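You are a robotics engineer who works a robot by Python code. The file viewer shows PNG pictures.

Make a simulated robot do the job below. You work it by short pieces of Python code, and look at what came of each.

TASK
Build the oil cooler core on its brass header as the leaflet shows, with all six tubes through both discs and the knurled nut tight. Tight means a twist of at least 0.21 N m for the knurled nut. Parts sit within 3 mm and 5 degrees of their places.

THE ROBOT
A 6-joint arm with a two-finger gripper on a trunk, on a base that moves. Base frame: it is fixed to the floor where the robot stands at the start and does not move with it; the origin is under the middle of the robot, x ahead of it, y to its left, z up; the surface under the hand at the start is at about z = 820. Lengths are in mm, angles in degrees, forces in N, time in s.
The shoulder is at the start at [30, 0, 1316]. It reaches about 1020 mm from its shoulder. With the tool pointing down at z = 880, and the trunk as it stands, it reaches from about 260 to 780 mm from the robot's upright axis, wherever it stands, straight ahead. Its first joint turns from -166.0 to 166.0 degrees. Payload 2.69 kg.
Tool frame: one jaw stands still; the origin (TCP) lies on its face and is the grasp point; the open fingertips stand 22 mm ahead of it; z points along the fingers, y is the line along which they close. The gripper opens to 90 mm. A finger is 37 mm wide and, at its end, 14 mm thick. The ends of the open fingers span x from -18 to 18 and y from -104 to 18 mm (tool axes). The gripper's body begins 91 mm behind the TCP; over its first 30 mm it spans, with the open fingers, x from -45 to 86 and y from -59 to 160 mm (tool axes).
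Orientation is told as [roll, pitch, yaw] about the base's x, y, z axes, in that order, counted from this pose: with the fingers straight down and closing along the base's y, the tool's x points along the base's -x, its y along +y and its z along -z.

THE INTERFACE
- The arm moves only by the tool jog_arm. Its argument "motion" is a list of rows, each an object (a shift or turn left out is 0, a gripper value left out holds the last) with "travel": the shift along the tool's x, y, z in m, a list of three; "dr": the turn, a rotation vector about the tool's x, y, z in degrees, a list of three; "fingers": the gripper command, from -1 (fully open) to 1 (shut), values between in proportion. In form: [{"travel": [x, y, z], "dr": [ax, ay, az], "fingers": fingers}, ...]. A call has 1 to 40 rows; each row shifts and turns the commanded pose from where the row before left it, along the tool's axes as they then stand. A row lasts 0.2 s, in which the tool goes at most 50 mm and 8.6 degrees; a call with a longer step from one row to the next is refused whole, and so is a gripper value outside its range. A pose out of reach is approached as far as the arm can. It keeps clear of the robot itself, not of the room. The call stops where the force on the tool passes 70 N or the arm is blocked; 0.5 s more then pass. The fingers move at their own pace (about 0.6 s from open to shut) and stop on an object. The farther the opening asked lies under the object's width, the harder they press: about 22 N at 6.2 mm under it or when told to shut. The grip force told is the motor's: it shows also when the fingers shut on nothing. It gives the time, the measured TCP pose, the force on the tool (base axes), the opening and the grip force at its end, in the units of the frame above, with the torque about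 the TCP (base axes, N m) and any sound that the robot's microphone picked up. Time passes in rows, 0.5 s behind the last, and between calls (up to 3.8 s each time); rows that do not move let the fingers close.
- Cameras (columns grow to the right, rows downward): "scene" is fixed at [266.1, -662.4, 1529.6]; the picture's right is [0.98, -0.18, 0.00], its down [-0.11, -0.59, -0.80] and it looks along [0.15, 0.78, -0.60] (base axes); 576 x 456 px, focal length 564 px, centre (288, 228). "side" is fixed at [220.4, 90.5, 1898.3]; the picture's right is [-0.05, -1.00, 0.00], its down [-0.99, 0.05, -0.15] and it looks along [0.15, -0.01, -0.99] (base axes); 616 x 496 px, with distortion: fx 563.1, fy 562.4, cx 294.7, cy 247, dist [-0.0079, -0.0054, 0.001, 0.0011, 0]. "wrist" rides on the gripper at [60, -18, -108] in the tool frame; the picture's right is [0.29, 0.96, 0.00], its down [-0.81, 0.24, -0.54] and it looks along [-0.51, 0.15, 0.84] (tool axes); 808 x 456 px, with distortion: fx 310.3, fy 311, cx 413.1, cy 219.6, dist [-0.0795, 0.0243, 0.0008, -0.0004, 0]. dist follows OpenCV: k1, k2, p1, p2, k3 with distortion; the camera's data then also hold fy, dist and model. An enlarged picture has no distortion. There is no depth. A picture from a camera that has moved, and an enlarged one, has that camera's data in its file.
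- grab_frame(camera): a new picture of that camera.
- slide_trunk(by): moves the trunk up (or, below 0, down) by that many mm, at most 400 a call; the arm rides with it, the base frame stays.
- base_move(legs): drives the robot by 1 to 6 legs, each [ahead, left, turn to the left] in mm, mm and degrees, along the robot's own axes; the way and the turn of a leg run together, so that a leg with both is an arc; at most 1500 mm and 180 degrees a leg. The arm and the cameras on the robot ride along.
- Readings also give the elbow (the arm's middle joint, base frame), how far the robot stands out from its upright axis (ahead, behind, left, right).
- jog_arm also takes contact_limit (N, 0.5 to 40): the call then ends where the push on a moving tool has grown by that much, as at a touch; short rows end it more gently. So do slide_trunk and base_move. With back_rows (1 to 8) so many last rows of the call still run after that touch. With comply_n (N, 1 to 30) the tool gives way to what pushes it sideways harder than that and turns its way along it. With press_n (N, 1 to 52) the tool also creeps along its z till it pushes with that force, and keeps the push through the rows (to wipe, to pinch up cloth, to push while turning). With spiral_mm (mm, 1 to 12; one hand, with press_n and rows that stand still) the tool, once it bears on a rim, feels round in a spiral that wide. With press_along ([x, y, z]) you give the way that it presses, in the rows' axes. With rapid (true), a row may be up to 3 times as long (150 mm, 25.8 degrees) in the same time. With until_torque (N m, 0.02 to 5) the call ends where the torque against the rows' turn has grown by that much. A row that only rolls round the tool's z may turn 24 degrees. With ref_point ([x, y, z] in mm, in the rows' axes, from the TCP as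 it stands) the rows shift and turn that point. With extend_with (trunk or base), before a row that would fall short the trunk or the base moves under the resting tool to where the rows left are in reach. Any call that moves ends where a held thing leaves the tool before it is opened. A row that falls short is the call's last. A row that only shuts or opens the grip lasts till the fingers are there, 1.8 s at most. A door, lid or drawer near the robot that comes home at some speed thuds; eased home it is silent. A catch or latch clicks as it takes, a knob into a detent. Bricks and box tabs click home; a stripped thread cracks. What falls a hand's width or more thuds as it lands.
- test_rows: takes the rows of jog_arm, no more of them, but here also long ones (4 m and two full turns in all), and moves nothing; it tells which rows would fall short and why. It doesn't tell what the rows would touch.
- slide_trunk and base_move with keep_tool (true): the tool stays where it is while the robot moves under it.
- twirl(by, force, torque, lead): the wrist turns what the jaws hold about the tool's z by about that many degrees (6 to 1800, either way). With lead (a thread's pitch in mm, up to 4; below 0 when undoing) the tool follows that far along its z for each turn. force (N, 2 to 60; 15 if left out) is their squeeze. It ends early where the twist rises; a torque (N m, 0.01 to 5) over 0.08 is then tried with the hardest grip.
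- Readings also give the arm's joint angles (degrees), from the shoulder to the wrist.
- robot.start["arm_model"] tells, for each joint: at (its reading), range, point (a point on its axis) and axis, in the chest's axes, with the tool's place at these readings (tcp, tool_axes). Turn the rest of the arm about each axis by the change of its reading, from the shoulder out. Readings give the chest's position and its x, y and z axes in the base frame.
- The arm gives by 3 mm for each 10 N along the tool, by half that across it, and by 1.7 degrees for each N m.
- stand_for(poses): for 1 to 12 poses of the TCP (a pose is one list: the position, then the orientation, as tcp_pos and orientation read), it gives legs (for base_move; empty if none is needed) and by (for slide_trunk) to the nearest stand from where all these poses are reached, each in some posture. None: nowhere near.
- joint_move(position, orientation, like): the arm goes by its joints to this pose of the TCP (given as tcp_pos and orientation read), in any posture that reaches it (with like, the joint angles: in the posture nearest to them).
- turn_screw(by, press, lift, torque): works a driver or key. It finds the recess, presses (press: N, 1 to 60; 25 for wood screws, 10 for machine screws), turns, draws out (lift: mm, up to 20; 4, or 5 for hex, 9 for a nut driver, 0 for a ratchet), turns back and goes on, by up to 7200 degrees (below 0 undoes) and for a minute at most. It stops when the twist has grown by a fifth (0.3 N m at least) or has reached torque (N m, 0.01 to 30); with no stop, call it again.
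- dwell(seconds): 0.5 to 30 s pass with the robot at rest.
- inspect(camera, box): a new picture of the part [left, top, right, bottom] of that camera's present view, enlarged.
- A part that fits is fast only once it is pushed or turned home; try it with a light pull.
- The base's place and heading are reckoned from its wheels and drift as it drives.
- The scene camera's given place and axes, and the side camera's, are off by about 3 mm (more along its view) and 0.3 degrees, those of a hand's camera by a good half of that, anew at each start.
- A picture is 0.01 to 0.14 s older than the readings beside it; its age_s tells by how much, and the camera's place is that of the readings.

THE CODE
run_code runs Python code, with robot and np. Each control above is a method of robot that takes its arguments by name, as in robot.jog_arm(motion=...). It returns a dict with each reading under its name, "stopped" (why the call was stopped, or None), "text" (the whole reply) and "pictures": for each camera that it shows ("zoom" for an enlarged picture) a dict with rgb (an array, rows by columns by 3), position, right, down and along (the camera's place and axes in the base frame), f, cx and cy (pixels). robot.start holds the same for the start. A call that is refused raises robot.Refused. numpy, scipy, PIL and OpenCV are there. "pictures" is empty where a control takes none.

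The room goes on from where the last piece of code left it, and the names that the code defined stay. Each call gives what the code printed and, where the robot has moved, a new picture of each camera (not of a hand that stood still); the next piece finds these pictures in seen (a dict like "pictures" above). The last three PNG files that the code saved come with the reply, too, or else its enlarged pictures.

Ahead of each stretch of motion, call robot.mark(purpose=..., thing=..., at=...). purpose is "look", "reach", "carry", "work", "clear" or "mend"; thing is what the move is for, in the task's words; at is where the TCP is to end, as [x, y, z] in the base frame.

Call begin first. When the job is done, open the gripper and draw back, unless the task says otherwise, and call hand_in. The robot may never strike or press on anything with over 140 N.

Request:
begin()

```text
The code runs in /workdir/runs/start0.
clock: 0.0
tcp_pos: [514.9, -341.8, 1129.6]
orientation: [0.1, 0.1, 0.0]
ft_force: [0.4, 0.2, 0.6]
torque: [-0.02, -0.02, 0.03]
gripper_width: 90.0
grasp_force: 0.2
joint angles: [35.2, 39.9, 0.0, 93.9, 0.0, 46.1, -35.2]
elbow: [268.0, -169.2, 1600.3]
trunk travel left (down, up): [-385.0, 155.0]
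robot x, y, heading: [-0.5, -2.0, -0.1]
stands out: [577.0, 270.0, 270.0, 449.0]
chest position: [4.9, -2.5, 1315.9]
chest axes: [[1.0, 0.0, -0.003], [0.0, 1.0, 0.0018], [0.003, -0.0018, 1.0]]
at 0 s; pictures: scene, wrist, side
```

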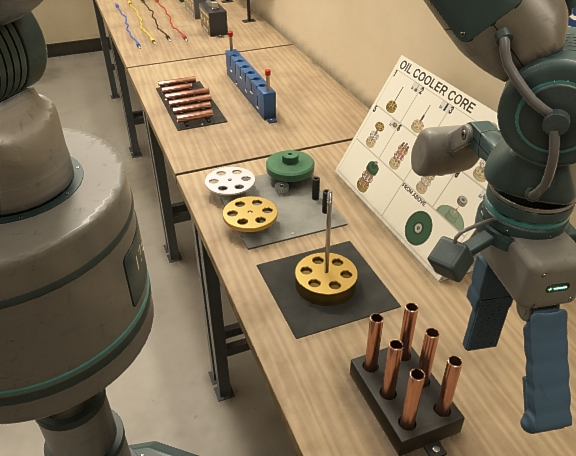

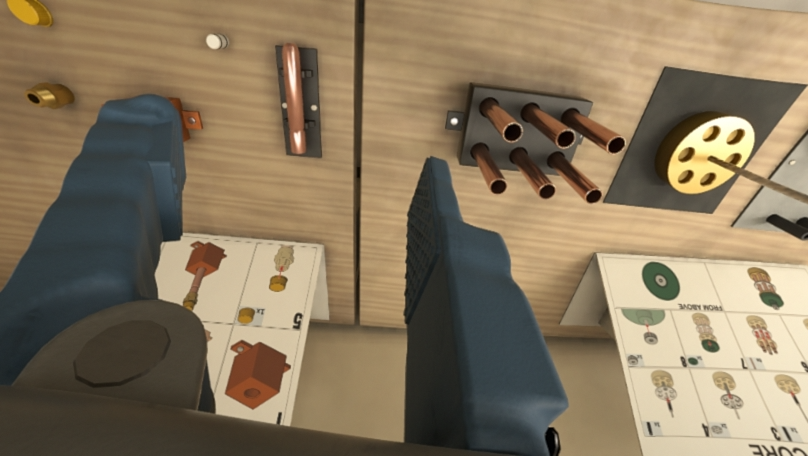

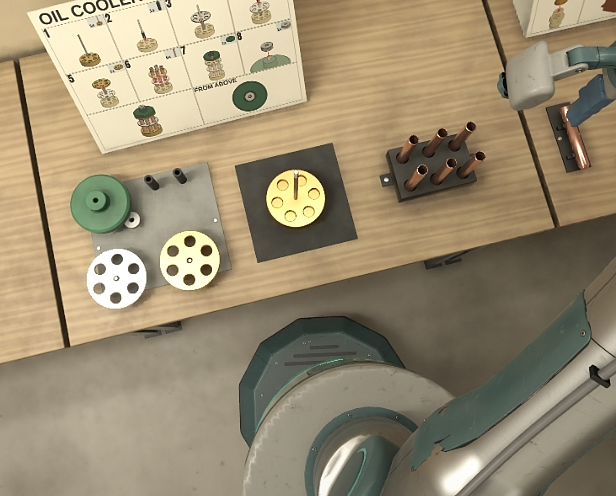

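```python
from PIL import Image
import json
def save(p,name):
    Image.fromarray(np.asarray(p['rgb']).astype(np.uint8)).save(name)
def zoom(cam,box,name):
    r=robot.inspect(camera=cam,box=box)
    p=r['pictures']['zoom']
    save(p,name)
    return p
z1=zoom('side',[25,0,175,110],'z1.png')
z2=zoom('side',[165,0,315,120],'z2.png')
z3=zoom('scene',[330,45,500,215],'z3.png')
print({k:(v if k!='rgb' else v.shape) for k,v in z1.items()})
print(robot.start.keys())
print(robot.start['arm_model'])
print(robot.start['text'])
```

```text
{'position': array([ 220.4,   90.5, 1898.3]), 'right': array([-0.047 , -0.9989,  0.    ]), 'down': array([-0.9878,  0.0465, -0.1485]), 'along': array([ 0.1483, -0.007 , -0.9889]), 'f': 2286.4, 'cx': 1103.0, 'cy': 1035.2, 'age_s': 0.113, 'rgb': (500, 616, 3)}
dict_keys(['stopped', 'text', 'clock', 'tcp_pos', 'orientation', 'ft_force', 'torque', 'gripper_width', 'grasp_force', 'joint angles', 'elbow', 'trunk travel left (down, up)', 'robot x, y, heading', 'stands out', 'chest position', 'chest axes', 'pictures', 'arm_model'])
{'at': [35.19, 39.93, 0.0, 93.86, 0.03, 46.09, -35.22], 'range': [[-164.0, 164.0], [-84.0, 118.0], [0.0, 0.0], [2.0, 147.0], [-164.0, 164.0], [-115.0, 115.0], [-172.0, 172.0]], 'point': [[26.6, 2.1, -172.4], [26.1, 2.4, 0.8], [89.6, -42.4, 94.3], [262.8, -164.6, 287.4], [356.0, -230.3, 233.4], [506.7, -336.5, 57.9], [507.0, -336.7, -12.1]], 'axis': [[0.003, -0.0018, -1.0], [0.5763, 0.8172, 0.0002], [0.0, 0.0, 0.0], [0.5763, 0.8172, 0.0002], [0.592, -0.4173, -0.6895], [0.5766, 0.817, 0.0006], [0.0049, -0.0028, -1.0]], 'slides': [False, False, False, False, False, False, False], 'tcp': [507.9, -337.2, -180.1], 'tool_axes': [[-1.0, -0.0001, -0.0049], [-0.0001, 1.0, -0.0028], [0.0049, -0.0028, -1.0]]}
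clock: 0.0
tcp_pos: [514.9, -341.8, 1129.6]
orientation: [0.1, 0.1, 0.0]
ft_force: [0.4, 0.2, 0.6]
torque: [-0.02, -0.02, 0.03]
gripper_width: 90.0
grasp_force: 0.2
joint angles: [35.2, 39.9, 0.0, 93.9, 0.0, 46.1, -35.2]
elbow: [268.0, -169.2, 1600.3]
trunk travel left (down, up): [-385.0, 155.0]
robot x, y, heading: [-0.5, -2.0, -0.1]
stands out: [577.0, 270.0, 270.0, 449.0]
chest position: [4.9, -2.5, 1315.9]
chest axes: [[1.0, 0.0, -0.003], [0.0, 1.0, 0.0018], [0.003, -0.0018, 1.0]]
at 0 s; pictures: z1.png, z2.png, z3.png
```

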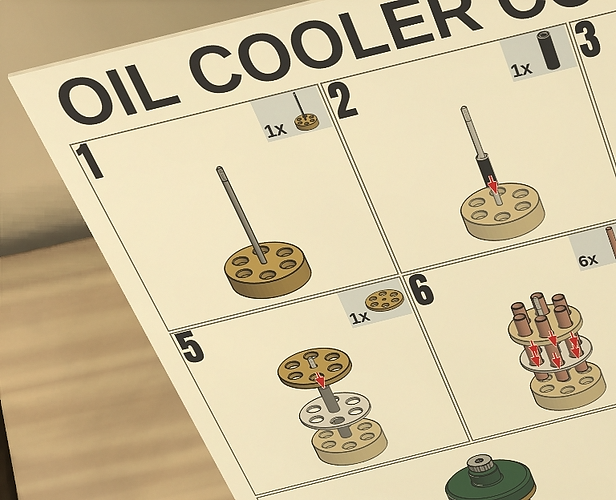

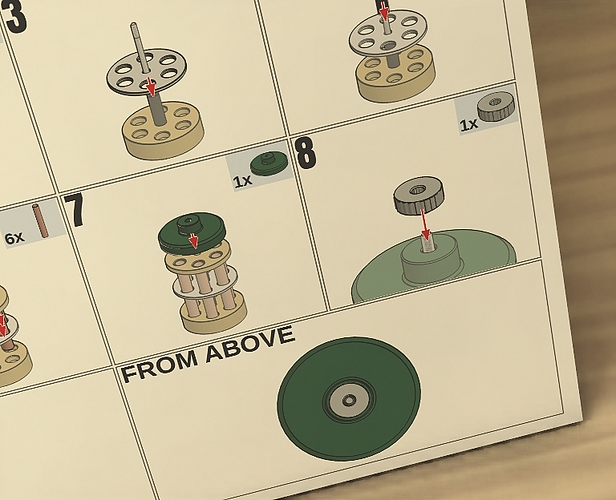

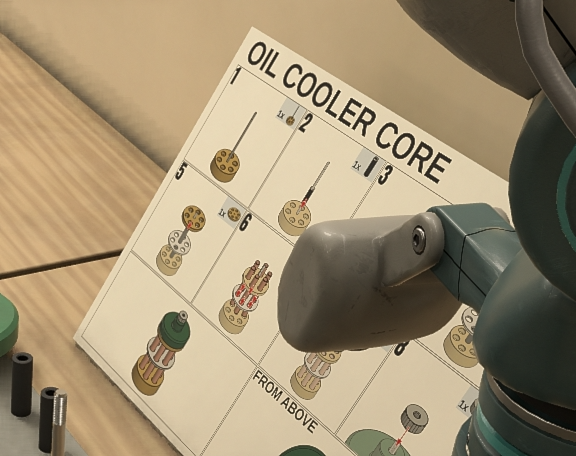

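```python
z1=zoom('wrist',[590,245,808,456],'z1.png')
z2=zoom('side',[80,55,190,145],'z2.png')
z3=zoom('side',[60,155,240,315],'z3.png')
```

```text
at 0 s; pictures: z1.png, z2.png, z3.png
```

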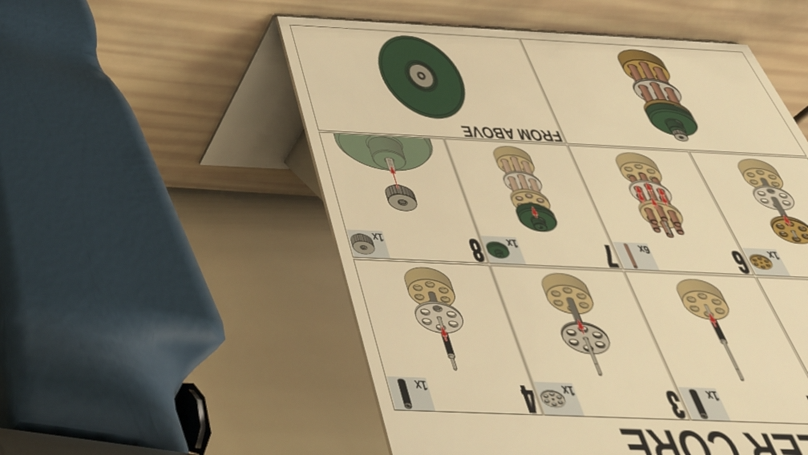

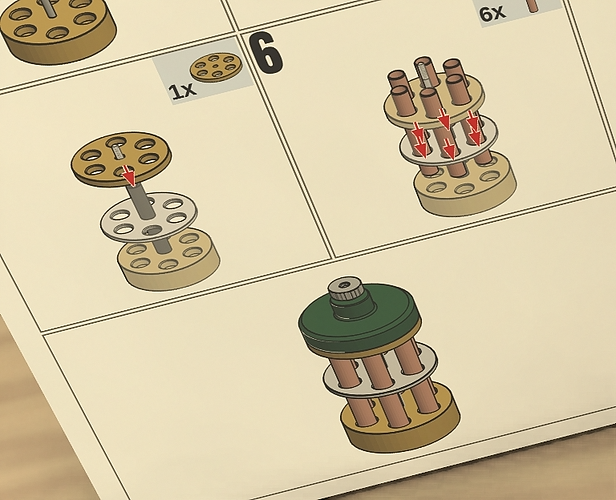

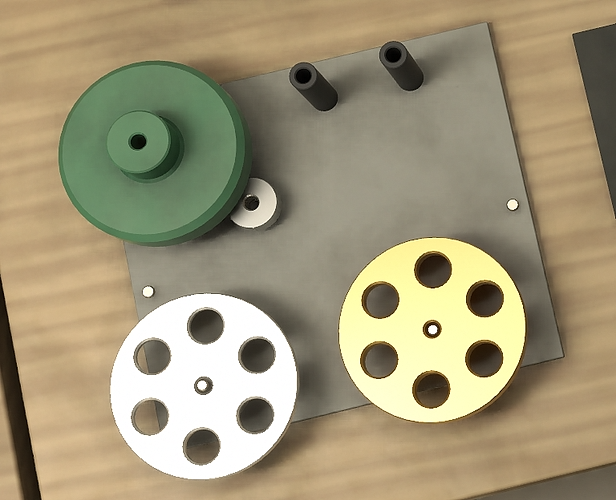

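```python
s1=zoom('scene',[195,135,345,255],'z1.png')
s2=zoom('scene',[255,180,405,315],'z2.png')
s3=zoom('scene',[330,290,490,456],'z3.png')
```

```text
at 0 s; pictures: z1.png, z2.png, z3.png
```

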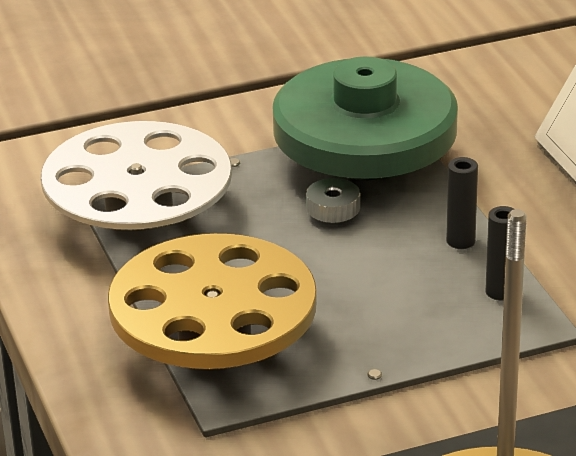

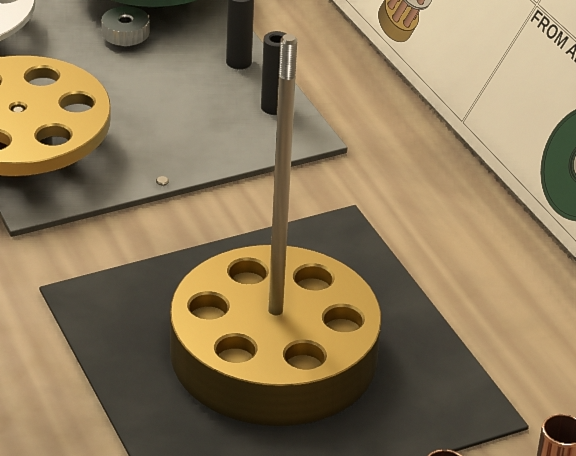

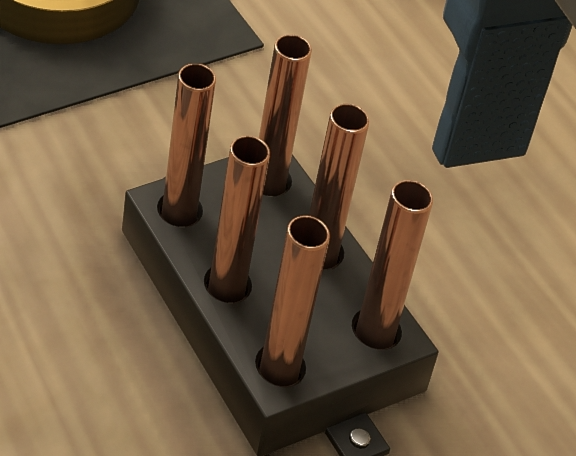

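```python
Z={}
def zz(key,cam,box,name):
    Z[key]=zoom(cam,box,name); return Z[key]
def ray(p,u,v):
    d=np.array(p['along'])+np.array(p['right'])*(u-p['cx'])/p['f']+np.array(p['down'])*(v-p['cy'])/p.get('fy',p['f'])
    return np.array(p['position'],float),d/np.linalg.norm(d)
def tri(*rs):
    A=np.zeros((3,3));b=np.zeros(3)
    for o,d in rs:
        M=np.eye(3)-np.outer(d,d);A+=M;b+=M@o
    X=np.linalg.solve(A,b)
    return X,[float(np.linalg.norm(np.cross(X-o,d))) for o,d in rs]
def onz(p,u,v,z):
    o,d=ray(p,u,v);return o+d*(z-o[2])/d[2]
def proj(p,X):
    d=np.asarray(X,float)-np.array(p['position'])
    a=d@np.array(p['along'])
    return np.stack([p['cx']+p['f']*(d@np.array(p['right']))/a,p['cy']+p.get('fy',p['f'])*(d@np.array(p['down']))/a],-1)
np.set_printoptions(precision=2,suppress=True,linewidth=150)
zz('side_head','side',[250,155,342,235],'z1.png')
zz('side_tubes','side',[378,110,494,210],'z2.png')
zz('wrist_head','wrist',[630,90,808,215],'z3.png')
for k in Z: print(k,{a:(v if a!='rgb' else v.shape) for a,v in Z[k].items()})
for k,p in robot.start['pictures'].items(): print(k,{a:(v if a!='rgb' else v.shape) for a,v in p.items()})
```

```text
side_head {'position': array([ 220.4,   90.5, 1898.3]), 'right': array([-0.05, -1.  ,  0.  ]), 'down': array([-0.99,  0.05, -0.15]), 'along': array([ 0.15, -0.01, -0.99]), 'f': 3514.0, 'cx': 300.0, 'cy': 575.2, 'age_s': 0.113, 'rgb': (500, 616, 3)}
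side_tubes {'position': array([ 220.4,   90.5, 1898.3]), 'right': array([-0.05, -1.  ,  0.  ]), 'down': array([-0.99,  0.05, -0.15]), 'along': array([ 0.15, -0.01, -0.99]), 'f': 2807.7, 'cx': -397.2, 'cy': 685.2, 'age_s': 0.113, 'rgb': (500, 616, 3)}
wrist_head {'position': array([ 454.9, -360.5, 1239. ]), 'right': array([-0.29,  0.96,  0.  ]), 'down': array([0.81, 0.24, 0.54]), 'along': array([ 0.51,  0.16, -0.84]), 'f': 1057.8, 'cx': -700.0, 'cy': 472.0, 'age_s': 0.055, 'rgb': (455, 808, 3)}
scene {'position': array([ 266.1, -662.4, 1529.6]), 'right': array([ 0.98, -0.18,  0.  ]), 'down': array([-0.11, -0.59, -0.8 ]), 'along': array([ 0.15,  0.78, -0.6 ]), 'f': 563.5, 'cx': 288.0, 'cy': 228.0, 'age_s': 0.111, 'rgb': (456, 576, 3)}
wrist {'position': array([ 454.9, -360.5, 1239. ]), 'right': array([-0.29,  0.96,  0.  ]), 'down': array([0.81, 0.24, 0.54]), 'along': array([ 0.51,  0.16, -0.84]), 'f': 310.3, 'cx': 413.1, 'cy': 219.6, 'fy': 311.0, 'dist': array([-0.08,  0.02,  0.  , -0.  ,  0.  ]), 'model': 'radial', 'age_s': 0.055, 'rgb': (456, 808, 3)}
side {'position': array([ 220.4,   90.5, 1898.3]), 'right': array([-0.05, -1.  ,  0.  ]), 'down': array([-0.99,  0.05, -0.15]), 'along': array([ 0.15, -0.01, -0.99]), 'f': 563.1, 'cx': 294.7, 'cy': 247.0, 'fy': 562.4, 'dist': array([-0.01, -0.01,  0.  ,  0.  ,  0.  ]), 'model': 'radial', 'age_s': 0.113, 'rgb': (496, 616, 3)}
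at 0 s; pictures: z1.png, z2.png, z3.png
```

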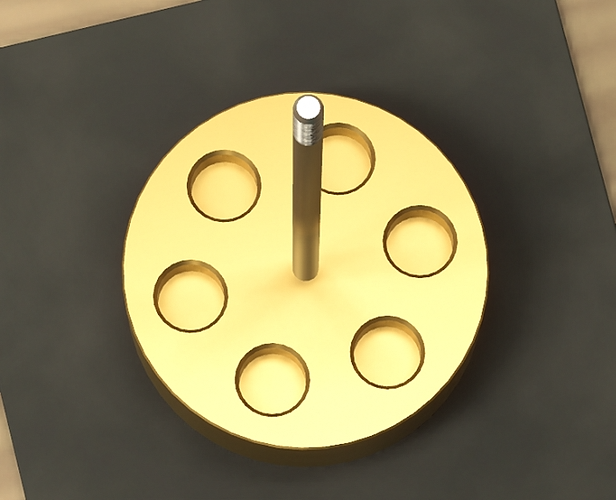

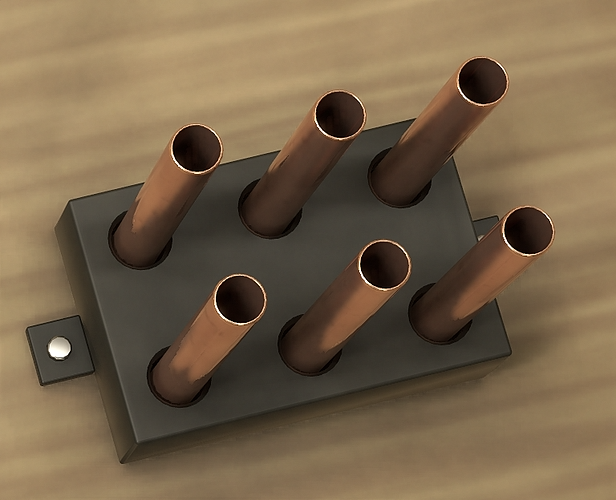

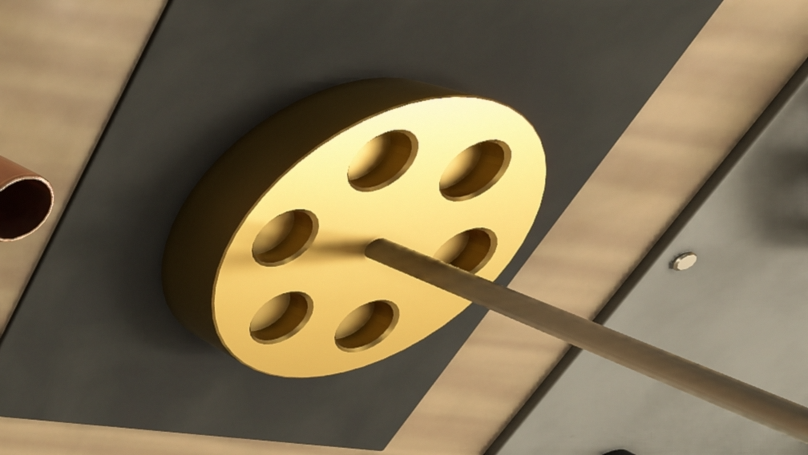

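```python
Z['scene_tray']=s1;Z['scene_head']=s2;Z['scene_tubes']=s3;Z['side_tray']=z3
zz('side_white','side',[70,238,164,318],'z1.png')
zz('side_brass','side',[143,221,237,301],'z2.png')
zz('side_cover','side',[62,162,162,242],'z3.png')
```

```text
at 0 s; pictures: z1.png, z2.png, z3.png
```

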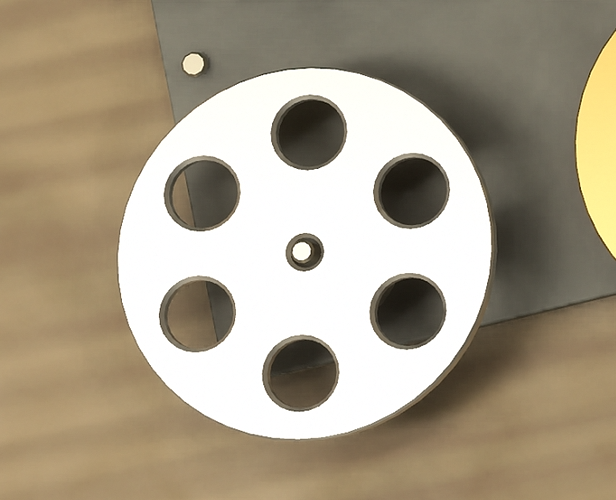

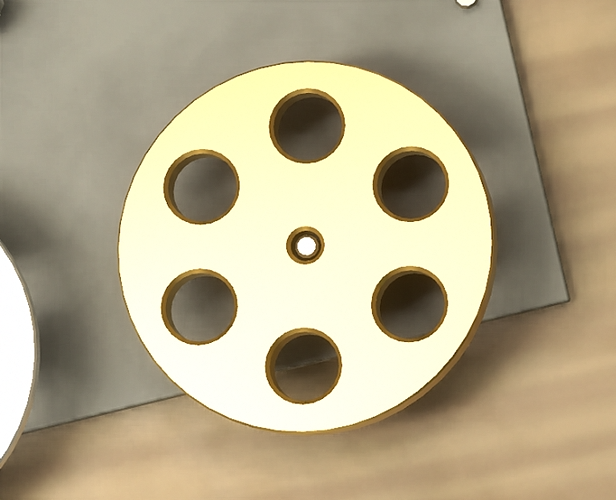

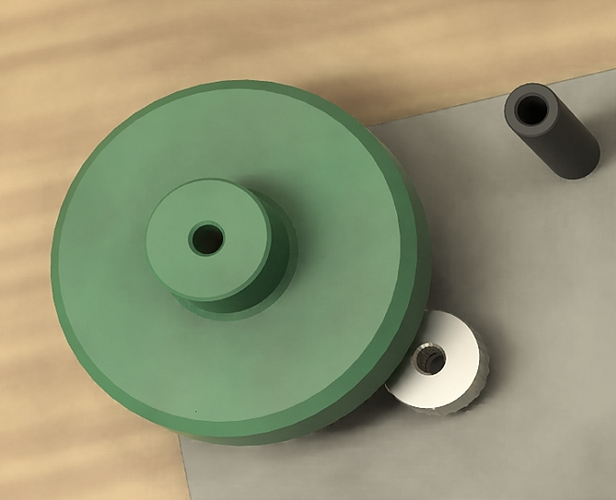

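```python
zz('side_sp','side',[118,150,212,230],'z1.png')
zz('scene_sp','scene',[260,145,350,220],'z2.png')
zz('wrist_tubes','wrist',[435,75,640,215],'z3.png')
```

```text
at 0 s; pictures: z1.png, z2.png, z3.png
```

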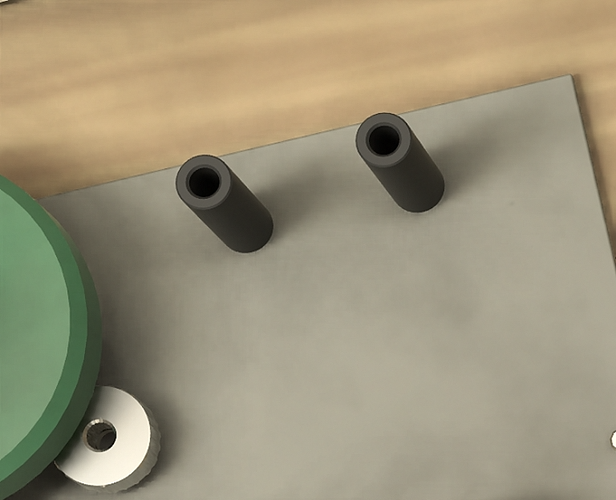

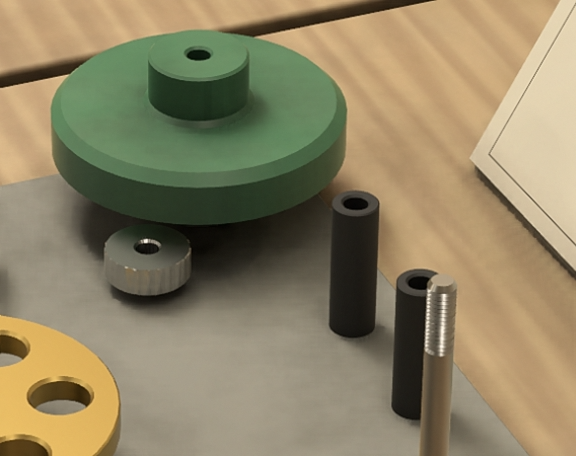

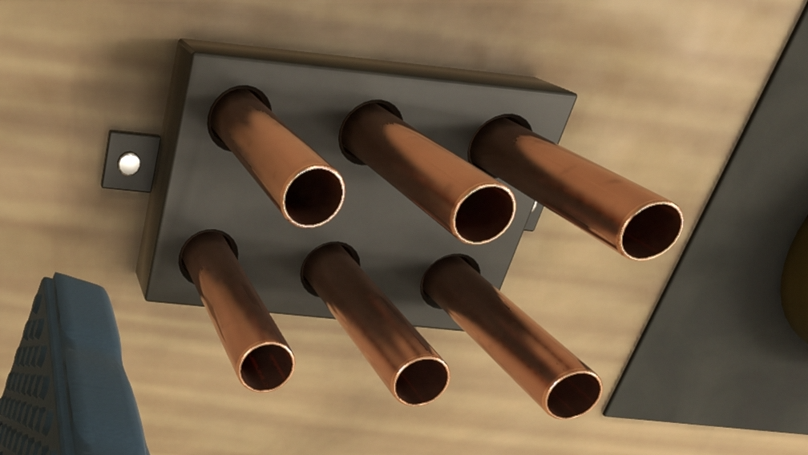

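```python
obs={
'rodtop':{'side_head':(308.5,106.5),'scene_head':(289,39),'scene_sp':(442,282)},
'hA':{'side_head':(420,241.5),'scene_head':(305,355),'wrist_head':(281,318)},
'hB':{'side_head':(387.5,352),'scene_head':(236,348),'wrist_head':(285.5,237.5)},
'hC':{'side_head':(272.5,379.5),'scene_head':(208,305),'wrist_head':(383,160.5)},
'hD':{'side_head':(190.5,296),'scene_head':(247.5,271),'wrist_head':(475,170.5)},
'hE':{'side_head':(224,186),'scene_head':(313,277)},
'hF':{'side_head':(339,158.5),'scene_head':(343,318),'wrist_head':(366.5,326)},
't1':{'side_tubes':(197,148.5),'scene_tubes':(292,47),'wrist_tubes':(573.5,394.5)},
't2':{'side_tubes':(340.5,115),'scene_tubes':(349,117.5),'wrist_tubes':(421,381)},
't3':{'side_tubes':(483,81),'scene_tubes':(412,195.5),'wrist_tubes':(266.5,366.5)},
't4':{'side_tubes':(240.5,299),'scene_tubes':(196.5,77),'wrist_tubes':(651.5,231)},
't5':{'side_tubes':(384.5,265),'scene_tubes':(249.5,150.5),'wrist_tubes':(484,214)},
't6':{'side_tubes':(528.5,231),'scene_tubes':(308,231.5),'wrist_tubes':(314,196.5)},
'sp1':{'side_sp':(383,140),'scene_sp':(420,282)},
'sp2':{'side_sp':(203.5,182),'scene_sp':(355,203)},
'nut':{'side_sp':(101,436),'scene_sp':(147,246)},
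'cover':{'side_cover':(207,239),'scene_sp':(198,53)},
'whiteC':{'side_white':(304.5,252),'scene_tray':(136,171)},
'brassC':{'side_brass':(305.5,245),'scene_tray':(212,291)},
'traycorner':{'side_tray':(563,356),'scene_tray':(205,432)},
'matcorner':{'side_head':(0,0)},
}
del obs['matcorner']
P={}
for k,o in obs.items():
    X,e=tri(*[ray(Z[c],*uv) for c,uv in o.items()])
    P[k]=X
    print(k,X,np.round(e,2))
```

```text
rodtop [ 473.92   76.32 1025.69] [1.4  0.65 0.77]
hA [489.03  43.67 856.91] [11.52  9.42 20.33]
hB [460.19  56.13 838.93] [12.96 11.6  22.  ]
hC [443.74  88.86 833.45] [ 2.14 12.7  12.48]
hD [457.61 107.63 847.39] [ 9.39 11.62 20.54]
hE [500.79 100.58 850.51] [1.57 1.57]
hF [502.24  63.91 867.55] [ 1.68 12.22 11.13]
t1 [ 543.3  -132.89  955.45] [1.65 1.2  0.6 ]
t2 [ 553.47 -184.25  955.29] [1.94 1.38 0.72]
t3 [ 563.63 -235.52  955.09] [1.97 1.57 0.65]
t4 [ 488.25 -143.64  955.19] [1.46 1.14 0.34]
t5 [ 498.38 -194.84  954.8 ] [1.65 1.34 0.42]
t6 [ 508.33 -246.14  954.93] [1.79 1.5  0.55]
sp1 [527.5  297.09 876.11] [1.61 1.61]
sp2 [516.91 351.13 876.21] [1.53 1.53]
nut [448.42 392.57 839.93] [1.6 1.6]
cover [477.78 445.43 888.92] [1.47 1.47]
whiteC [335.24 418.51 851.72] [1.19 1.19]
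brassC [362.22 280.04 857.84] [1.37 1.37]
traycorner [347.02 206.41 820.75] [1.59 1.59]
at 0 s; pictures: none, as the robot has not moved
```

```python
zz('scene_grip','scene',[390,190,576,450],'z1.png')
zz('side_grip','side',[480,20,616,150],'z2.png')
zz('wrist_grip','wrist',[0,60,600,456],'z3.png')
```

```text
at 0 s; pictures: z1.png, z2.png, z3.png
```

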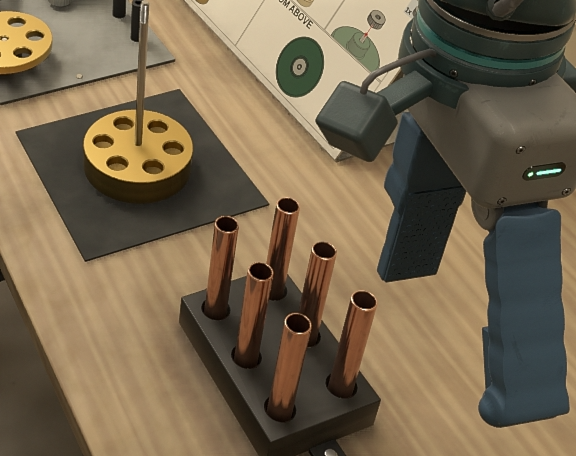

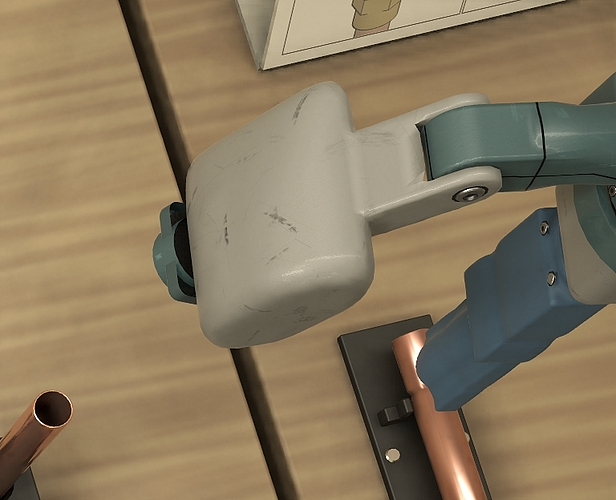

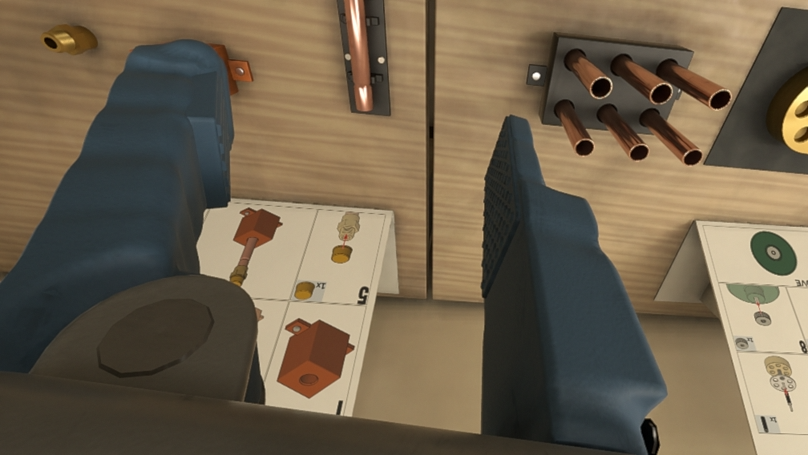

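```python
import cv2
from scipy.spatial.transform import Rotation as Rot
R0=np.diag([-1.,1.,-1.])
def Rof(o): return Rot.from_euler('xyz',o,degrees=True).as_matrix()@R0
def oof(R): return Rot.from_matrix(R@R0.T).as_euler('xyz',degrees=True)
st=robot.start
Rt=Rof(st['orientation']);pt=np.array(st['tcp_pos'])
def draw(p,polys,name,col=(255,0,0),pts=()):
    im=np.ascontiguousarray(np.asarray(p['rgb']).astype(np.uint8)).copy()
    for poly in polys:
        uv=proj(p,np.array(poly))
        cv2.polylines(im,[np.round(uv*16).astype(np.int32)],False,col,1,cv2.LINE_AA,4)
    for X in pts:
        uv=proj(p,X);cv2.circle(im,tuple(np.round(uv*16).astype(int).tolist()),32,(0,255,0),-1,cv2.LINE_AA,4)
    Image.fromarray(im).save(name)
T=lambda v: pt+Rt@np.array(v,float)
polys=[]
for y in (0,-90):
    for z in (22,0,-20,-40,-60,-91):
        polys.append([T([-18,y,z]),T([18,y,z])])
    for x in(-18,18): polys.append([T([x,y,22]),T([x,y,-91])])
zz('scene_grip2','scene',[440,250,576,445],'z1.png')
draw(Z['scene_grip2'],polys,'z2.png')
draw(Z['wrist_grip'],polys,'z3.png')
# grey block corners
for nm,o in {'blk':{'side_grip':(160,250)}}.items():
    for z in (1200,1230,1260,1290): print(z,Rt.T@(onz(Z['side_grip'],160,250,z)-pt))
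```

```text
1200 [-13.33 149.49 -70.16]
1230 [  -0.05  161.7  -100.12]
1260 [  13.23  173.91 -130.07]
1290 [  26.52  186.12 -160.03]
at 0 s; pictures: z1.png, z2.png, z3.png
```

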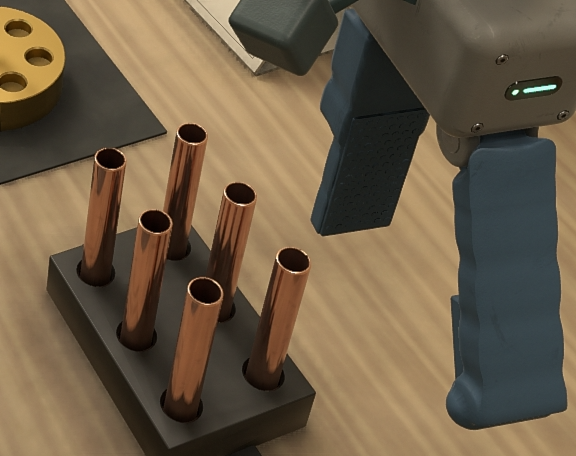

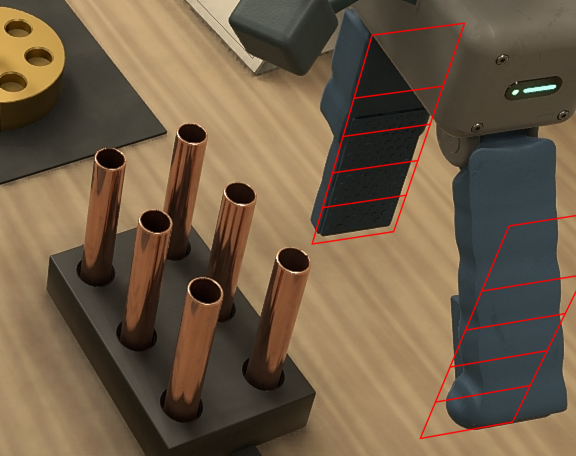

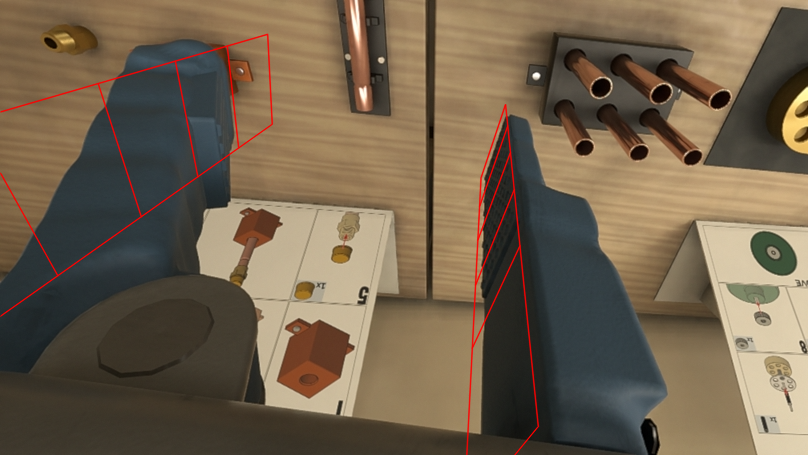

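```python
def projd(p,X):
    d=np.asarray(X,float)-np.array(p['position'])
    a=d@np.array(p['along']);x=(d@np.array(p['right']))/a;y=(d@np.array(p['down']))/a
    if 'dist' in p:
        k1,k2,p1,p2,k3=p['dist'];r2=x*x+y*y;rad=1+k1*r2+k2*r2**2+k3*r2**3
        x,y=x*rad+2*p1*x*y+p2*(r2+2*x*x),y*rad+p1*(r2+2*y*y)+2*p2*x*y
    return np.stack([p['cx']+p['f']*x,p['cy']+p.get('fy',p['f'])*y],-1)
def rectify(p,O,ex,ey,xr,yr,s,grid=10):
    xs=np.arange(xr[0],xr[1],1/s);ys=np.arange(yr[0],yr[1],1/s)
    XX,YY=np.meshgrid(xs,ys)
    W=np.array(O)+XX[...,None]*np.array(ex)+YY[...,None]*np.array(ey)
    uv=projd(p,W).astype(np.float32)-0.5
    im=cv2.remap(np.asarray(p['rgb']).astype(np.uint8),uv[...,0],uv[...,1],cv2.INTER_CUBIC)
    if grid:
        ov=im.copy()
        for x in np.arange(np.ceil(xr[0]/grid)*grid,xr[1],grid):
            u=int(round((x-xr[0])*s));cv2.line(ov,(u,0),(u,im.shape[0]),(255,0,0) if x==0 else (0,255,255),1);cv2.putText(im,str(int(x)),(u+1,10),0,0.33,(255,255,0),1);cv2.putText(ov,str(int(x)),(u+1,10),0,0.33,(255,255,0),1)
        for y in np.arange(np.ceil(yr[0]/grid)*grid,yr[1],grid):
            v=int(round((y-yr[0])*s));cv2.line(ov,(0,v),(im.shape[1],v),(255,0,0) if y==0 else (0,255,255),1);cv2.putText(im,str(int(y)),(1,v-2),0,0.33,(255,255,0),1);cv2.putText(ov,str(int(y)),(1,v-2),0,0.33,(255,255,0),1)
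        im=cv2.addWeighted(im,0.7,ov,0.3,0)
    return im
w=st['pictures']['wrist']
print(Rt.T@(w['position']-pt),Rt.T@w['right'],Rt.T@w['down'],Rt.T@w['along'])
im=rectify(w,T([18,0,0]),Rt[:,1],Rt[:,2],(-125,45),(-100,40),5)
im=np.clip(im.astype(float)*1.5,0,255).astype(np.uint8)
Image.fromarray(im).save('z1.png')
obs.update({
'hA':{'side_head':(420,241.5),'scene_head':(305,355),'wrist_head':(285.5,237.5)},
'hB':{'side_head':(387.5,352),'scene_head':(236,348),'wrist_head':(383,160.5)},
'hC':{'side_head':(272.5,379.5),'scene_head':(208,305),'wrist_head':(475,170.5)},
'hD':{'side_head':(190.5,296),'scene_head':(247.5,271)},
'hE':{'side_head':(224,186),'scene_head':(313,277),'wrist_head':(366.5,326)},
'hF':{'side_head':(339,158.5),'scene_head':(343,318),'wrist_head':(281,318)}})
for k in ['hA','hB','hC','hD','hE','hF']:
    X,e=tri(*[ray(Z[c],*uv) for c,uv in obs[k].items()]);P[k]=X;print(k,X,np.round(e,2))
def ringinfo(p,uvs,z):
    Q=np.array([onz(p,*uv,z) for uv in uvs]);c=Q.mean(0)
    ang=np.degrees(np.arctan2(Q[:,1]-c[1],Q[:,0]-c[0]))
    print(c,np.linalg.norm(Q-c,axis=1),ang,((ang+30)%60-30).mean())
ringinfo(Z['side_head'],[obs[k]['side_head'] for k in ['hA','hB','hC','hD','hE','hF']],850)
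ringinfo(Z['side_white'],[(309,132),(412,190.5),(407.5,311.5),(300.5,373),(197.5,313.5),(202,193)],851)
ringinfo(Z['side_brass'],[(307,125.5),(411,184),(409.5,304),(303.5,366),(199.5,307),(201.5,186.5)],857)
def dia(p,a,b,z): return np.linalg.norm(onz(p,*a,z)-onz(p,*b,z))
print('header',dia(Z['side_head'],(123,269),(488,269),850),'socket',dia(Z['side_head'],(383,241),(457,241),850))
print('white',dia(Z['side_white'],(118,252),(491,252),851),dia(Z['side_white'],(271,132),(347,132),851),dia(Z['side_white'],(285,252),(324,252),851))
print('brass',dia(Z['side_brass'],(119,245),(492,245),857))
print('cover',dia(Z['side_cover'],(51,258),(417,258),868),'boss',dia(Z['side_cover'],(146,239),(272,239),888))
print('spacer',dia(Z['side_sp'],(176,182),(231,182),876),dia(Z['side_sp'],(189,182),(218,182),876))
print('nut',2*dia(Z['side_sp'],(101,436),(151,436),840))
print('tube',dia(Z['side_tubes'],(214,299),(267,299),955),'rod',dia(Z['side_head'],(293,130),(324,130),1010))
print('table edge',onz(st['pictures']['side'],0,362,820),onz(st['pictures']['side'],300,291,820),onz(st['pictures']['side'],555,229,820))
print('leaflet foot',onz(st['pictures']['side'],103,153,820),onz(st['pictures']['side'],306,102,820))
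```

```text
[  60.19  -18.51 -109.33] [0.29 0.96 0.  ] [-0.81  0.24 -0.54] [-0.51  0.15  0.84]
hA [481.    41.46 849.99] [1.9  1.63 0.31]
hB [446.82  53.18 850.11] [1.78 1.57 0.23]
hC [439.76  88.64 850.38] [1.67 1.28 0.4 ]
hD [466.77 112.33 850.37] [1.54 1.54]
hE [501.18 100.69 850.32] [1.9  1.26 0.65]
hF [508.25  65.   850.45] [1.98 1.37 0.62]
[472.18  76.92 850.  ] [36.04 36.04 36.   36.17 36.06 36.15] [ -79.04 -138.9   161.05  101.     41.24  -19.2 ] -18.97539088034041
[334.14 418.61 851.  ] [36.17 36.35 36.19 36.14 36.18 36.29] [  -2.01  -62.13 -122.2   177.99  117.91   58.06] -2.06387193009493
[360.9  280.22 857.  ] [36.2  36.18 36.12 36.17 36.13 36.2 ] [  -1.89  -62.02 -121.95  178.03  118.19   58.03] -1.93455779098419
header 111.5698459831733 socket 22.647097647372547
white 111.60253174785389 22.85574751885753 11.668897421357391
brass 111.38021450203294
cover 111.94056491065083 boss 37.82052133962903
spacer 16.514831881843488 8.707820446790087
nut 30.743755438816667
tube 18.38608874903208 rod 8.078143316870557
table edge [189.63 646.21 820.  ] [296.46  76.74 820.  ] [ 393.72 -424.73  820.  ]
leaflet foot [588.83 454.33 820.  ] [676.44  46.22 820.  ]
at 0 s; pictures: z1.png
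```

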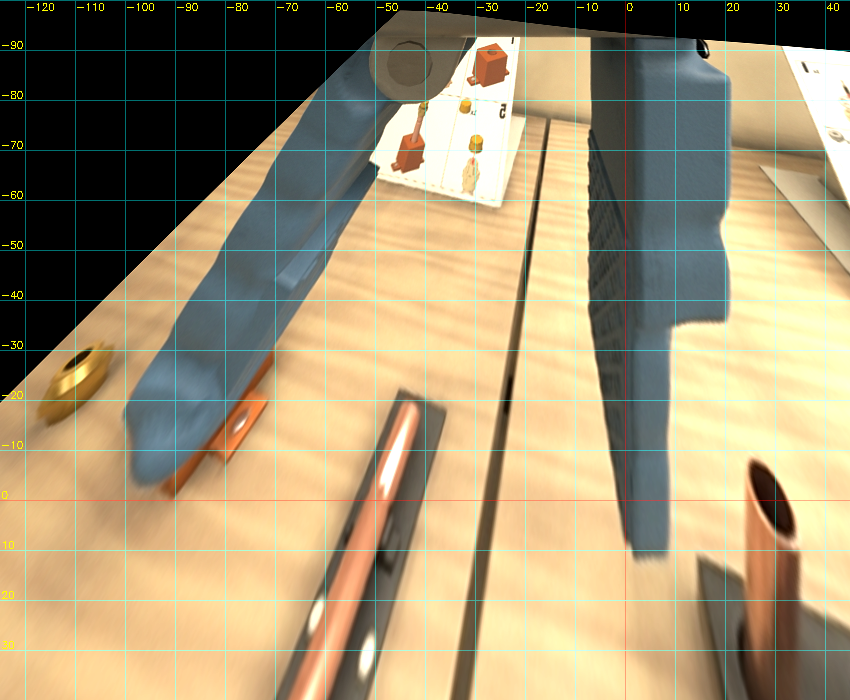

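```python
from scipy.optimize import least_squares
from scipy.spatial.transform import Slerp
am=st['arm_model']
Q0=np.array(am['at']);AX=np.array(am['axis']);PT=np.array(am['point']);RNG=np.array(am['range'])
CH_p=np.array(st['chest position']);CH_R=np.array(st['chest axes']).T
TA=np.array(am['tool_axes']).T
def fk(q,chest=None,links=False):
    R=np.eye(3);t=np.zeros(3);L=[]
    cp=CH_p if chest is None else chest
    for i in range(7):
        L.append(cp+CH_R@(R@PT[i]+t))
        if i==2: continue
        Ri=Rot.from_rotvec(AX[i]/np.linalg.norm(AX[i])*np.radians(q[i]-Q0[i])).as_matrix()
        t=t+R@(PT[i]-Ri@PT[i]);R=R@Ri
    p=cp+CH_R@(R@np.array(am['tcp'])+t);RR=CH_R@R@TA
    return (p,RR,np.array(L)) if links else (p,RR)
idx=[0,1,3,4,5,6]
def ik(p,R,q0,chest=None):
    def f(x):
        q=np.zeros(7);q[idx]=x
        pp,RR=fk(q,chest)
        return np.r_[pp-p,300*Rot.from_matrix(RR@R.T).as_rotvec(),1e-3*(x-np.array(q0)[idx])]
    s=least_squares(f,np.clip(np.array(q0,float)[idx],RNG[idx,0]+.1,RNG[idx,1]-.1),bounds=(RNG[idx,0],RNG[idx,1]))
    q=np.zeros(7);q[idx]=s.x
    return q,float(np.linalg.norm(s.fun[:6]))
def Rz(a): return Rot.from_euler('z',a,degrees=True).as_matrix()
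def Ry(a): return Rot.from_euler('y',a,degrees=True).as_matrix()
def Rx(a): return Rot.from_euler('x',a,degrees=True).as_matrix()
def Rtilt(yaw,th): return Rz(yaw)@Ry(-th)@R0
def Rhor(yaw,pitch=0,up=True):
    M=np.array([[0,0,1.],[1,0,0],[0,1,0]]) if up else np.array([[0,0,1.],[-1,0,0],[0,-1,0]])
    return Rz(yaw)@Ry(pitch)@M
print(Rtilt(0,35)[:,2],Rhor(0,10)[:,2],np.linalg.det(Rhor(0)))
qs=[-20,30,0,120,0,-30,0]
for nm,p,R in [('sp1',[527,305,866],Rtilt(15,35)),('sp1',[527,305,866],Rtilt(25,35)),('rodtop',[474,85,1075],Rtilt(10,35)),('rodtop',[474,85,1075],Rtilt(50,35)),('seat',[474,85,892],Rtilt(50,35)),
  ('white',[305,412,851],Rhor(11,12)),('brass',[332,274,857],Rhor(11,10)),('brass',[332,274,857],Rhor(0,10)),('wplace',[456,53,1035],Rhor(54)),('wplace',[456,53,906],Rhor(54)),
  ('white dn',[305,412,847],Rhor(11,0,False)),('brass dn',[332,274,847],Rhor(11,0,False))]:
    q,e=ik(np.array(p,float),R,qs)
    r=robot.stand_for(poses=[list(map(float,p))+oof(R).tolist()])
    print(nm,q,round(e,1),oof(R),r['text'].replace('\n',' | '))
```

```text
[ 0.57  0.   -0.82] [ 0.98  0.   -0.17] 1.0
sp1 [-36.54  67.95   0.   108.54  23.57 -31.75  -2.44] 0.0 [  0. -35.  15.] legs: [] | by: 0.0
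sp1 [-33.61  67.81   0.   109.59   9.2  -32.43  -0.72] 0.0 [  0. -35.  25.] legs: [] | by: 0.0
rodtop [-11.26  31.82   0.   143.94   1.4  -30.76  -0.17] 0.0 [  0. -35.  10.] legs: [] | by: 0.0
rodtop [  3.14  33.47   0.   137.31 -65.6  -30.26  14.76] 0.0 [ -0. -35.  50.] legs: [] | by: 0.0
seat [  3.14  63.44   0.   126.35 -43.82 -41.52 -11.84] 0.0 [ -0. -35.  50.] legs: [] | by: 0.0
white [-82.95  90.23   0.   101.1   70.02 -81.7  100.89] 0.0 [ 78.   0. -79.] legs: [] | by: 0.0
brass [-72.83  95.38   0.   115.78  60.67 -95.28 117.27] 0.0 [ 80.   0. -79.] legs: [] | by: 0.0
brass [-76.34  93.13   0.   111.59  73.47 -86.53 114.02] 0.0 [ 80.   0. -90.] legs: [] | by: 0.0
wplace [ 26.06  72.23   0.   126.22 -80.57 -93.13  71.81] 0.0 [ 90.   0. -36.] legs: [] | by: 0.0
wplace [ 26.06  90.69   0.   108.81 -80.63 -93.3   70.76] 0.0 [ 90.   0. -36.] legs: [] | by: 0.0
white dn [-83.72  97.79   0.    92.45  72.97 -93.02 -80.22] 0.0 [-90.   0. 101.] legs: [] | by: 0.0
brass dn [ -73.58  102.18    0.    107.29   65.69 -103.09  -63.36] 0.0 [-90.   0. 101.] legs: [] | by: 0.0
at 0 s; pictures: scene, wrist, side
```

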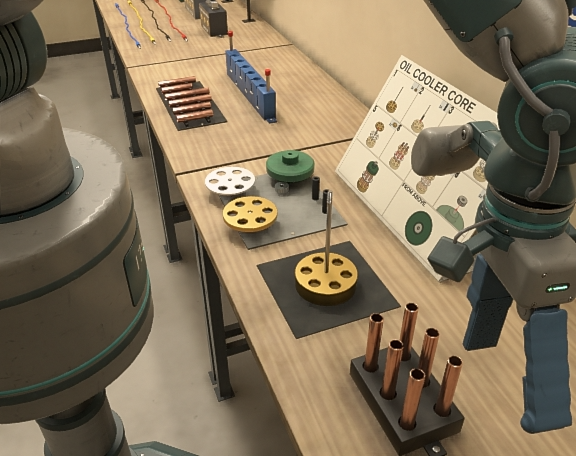

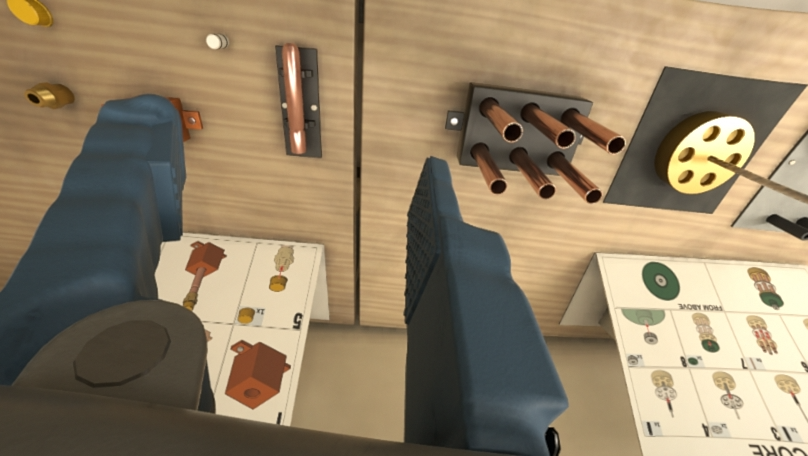

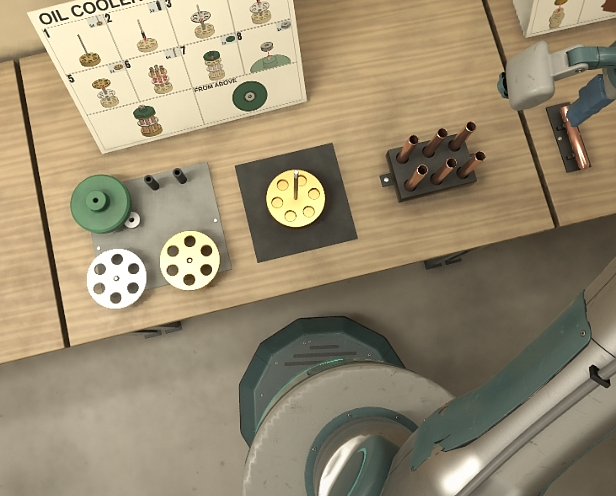

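```python
S={'last':st,'p':np.array(st['tcp_pos'],float),'R':Rof(st['orientation']),'w':90.}
LOG=[]
def fcmd(w): return float(np.clip(1-w/45.,-1,1))
def dense(wps,blend=40.,n=60):
    # wps: list of (p,R); polyline with rounded corners
    ps=[np.array(w[0],float) for w in wps];Rs=Rot.from_matrix([w[1] for w in wps])
    L=[max(np.linalg.norm(ps[i+1]-ps[i]),np.degrees((Rs[i].inv()*Rs[i+1]).magnitude())*5.5,1e-3) for i in range(len(ps)-1)]
    s=np.r_[0,np.cumsum(L)];sl=Slerp(s,Rs);ps=np.array(ps)
    def at(u): u=min(max(u,0),s[-1]);return np.array([np.interp(u,s,ps[:,k]) for k in range(3)]),sl(u)
    bl=[0]+[min(wps[i][2] if len(wps[i])>2 else blend,L[i-1]*(.5 if i>1 else .9),L[i]*(.5 if i<len(L)-1 else .9)) for i in range(1,len(ps)-1)]+[0]
    def ev(u):
        for i in range(1,len(ps)-1):
            if bl[i]>0 and abs(u-s[i])<bl[i]:
                t=(u-s[i]+bl[i])/(2*bl[i]);a,Ra=at(s[i]-bl[i]);b,Rb=at(s[i]);c,Rc=at(s[i]+bl[i])
                rv=(1-t)**2*(Rb.inv()*Ra).as_rotvec()+t*t*(Rb.inv()*Rc).as_rotvec()
                return (1-t)**2*a+2*t*(1-t)*b+t*t*c,(Rb*Rot.from_rotvec(rv)).as_matrix()
        p,R=at(u);return p,R.as_matrix()
    return ev,s[-1]
def plan(wps,w=None,step=40.,acc=12.,blend=40.,wfrom=0.,wto=1.):
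    ev,Ltot=dense([(S['p'],S['R'])]+list(wps),blend)
    n=1
    while True:
        v=np.minimum(step,acc*np.minimum(np.arange(1,n+1),np.arange(n,0,-1)))
        if v.sum()>=Ltot: break
        n+=1
    us=np.cumsum(v)/v.sum()*Ltot
    return torows([ev(u) for u in us],w,wfrom,wto)
def torows(poses,w=None,wfrom=0.,wto=1.):
    rows=[];p,R=S['p'],S['R'];n=len(poses)
    for i,(p2,R2) in enumerate(poses):
        row={'travel':(R.T@(p2-p)/1000).tolist(),'dr':np.degrees(Rot.from_matrix(R.T@R2).as_rotvec()).tolist()}
        if w is not None and (i+1)/n>wfrom: row['fingers']=fcmd(w)
        rows.append(row);p,R=p2,R2
    return {'rows':rows,'poses':poses,'w':w}
def show(r):
    print('stopped',r['stopped'],'| tcp',np.array(r['tcp_pos']),'ori',np.array(r['orientation']),'| cmd',S['p'],oof(S['R']),'\n F',r['ft_force'],'T',r['torque'],'w',r['gripper_width'],'g',r['grasp_force'],'q',r['joint angles'],'trunk',r['trunk travel left (down, up)'],'t',r['clock'])
    known=('clock','tcp_pos','orientation','ft_force','torque','gripper_width','grasp_force','joint angles','elbow','trunk travel','robot x','stands out','chest ')
    ex=[l for l in r['text'].split('\n') if not l.startswith(known)]
    if ex: print(' ',' | '.join(ex))
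def sync(r):
    S['p']=np.array(r['tcp_pos'],float);S['R']=Rof(r['orientation'])
def run(pl,**kw):
    r=robot.jog_arm(motion=pl['rows'],**kw)
    S['last']=r
    if r['stopped']: sync(r)
    else: S['p'],S['R']=pl['poses'][-1]
    if pl['w'] is not None: S['w']=pl['w']
    LOG.append((S['p'].copy(),S['R'].copy(),r))
    show(r);return r
def check(pl,every=3):
    q=np.array(S['last']['joint angles']);ch=np.array(S['last']['chest position'])
    for i,(p,R) in enumerate(pl['poses']):
        q,e=ik(p,R,q,ch)
        if i%every==0 or i==len(pl['poses'])-1 or e>1: print(i,p.round(0),q.round(0),round(e,1))
    print(robot.test_rows(motion=pl['rows'])['text'])
Rsp=Rtilt(28,35)
sp1=np.array([527.5,297.1,866.])
pre=sp1+Rsp[:,1]*12+np.array([0,0,50.])-Rz(28)@np.array([15.,0,0])
# joint-space look at the way
qa=np.array(st['joint angles']);qb,e=ik(pre,Rsp,qs);print(qa,qb)
for t in np.linspace(0,1,11):
    p,R=fk(qa+(qb-qa)*t);print(round(t,1),p,oof(R))
```

```text
[ 35.2  39.9   0.   93.9   0.   46.1 -35.2] [-33.54  60.31   0.   117.1    5.92 -32.42  -0.46]
0.0 [ 511.93 -339.38 1133.77] [-0.06 -0.08 -0.  ]
0.1 [ 555.16 -280.94 1101.76] [-1.56 -3.26  2.99]
0.2 [ 589.13 -216.77 1071.75] [-2.73 -6.57  5.97]
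0.3 [ 613.11 -148.61 1043.87] [-3.58 -9.99  8.93]
0.4 [ 626.76  -78.22 1018.21] [ -4.11 -13.49  11.87]
0.5 [630.01  -7.36 994.88] [ -4.32 -17.05  14.76]
0.6 [623.15  62.29 973.97] [ -4.19 -20.64  17.6 ]
0.7 [606.72 129.18 955.57] [ -3.72 -24.26  20.36]
0.8 [581.5  191.94 939.73] [ -2.89 -27.87  23.04]
0.9 [548.43 249.41 926.53] [ -1.66 -31.46  25.59]
1.0 [508.62 300.65 916.  ] [  0. -35.  28.]
at 0 s; pictures: none, as the robot has not moved
```

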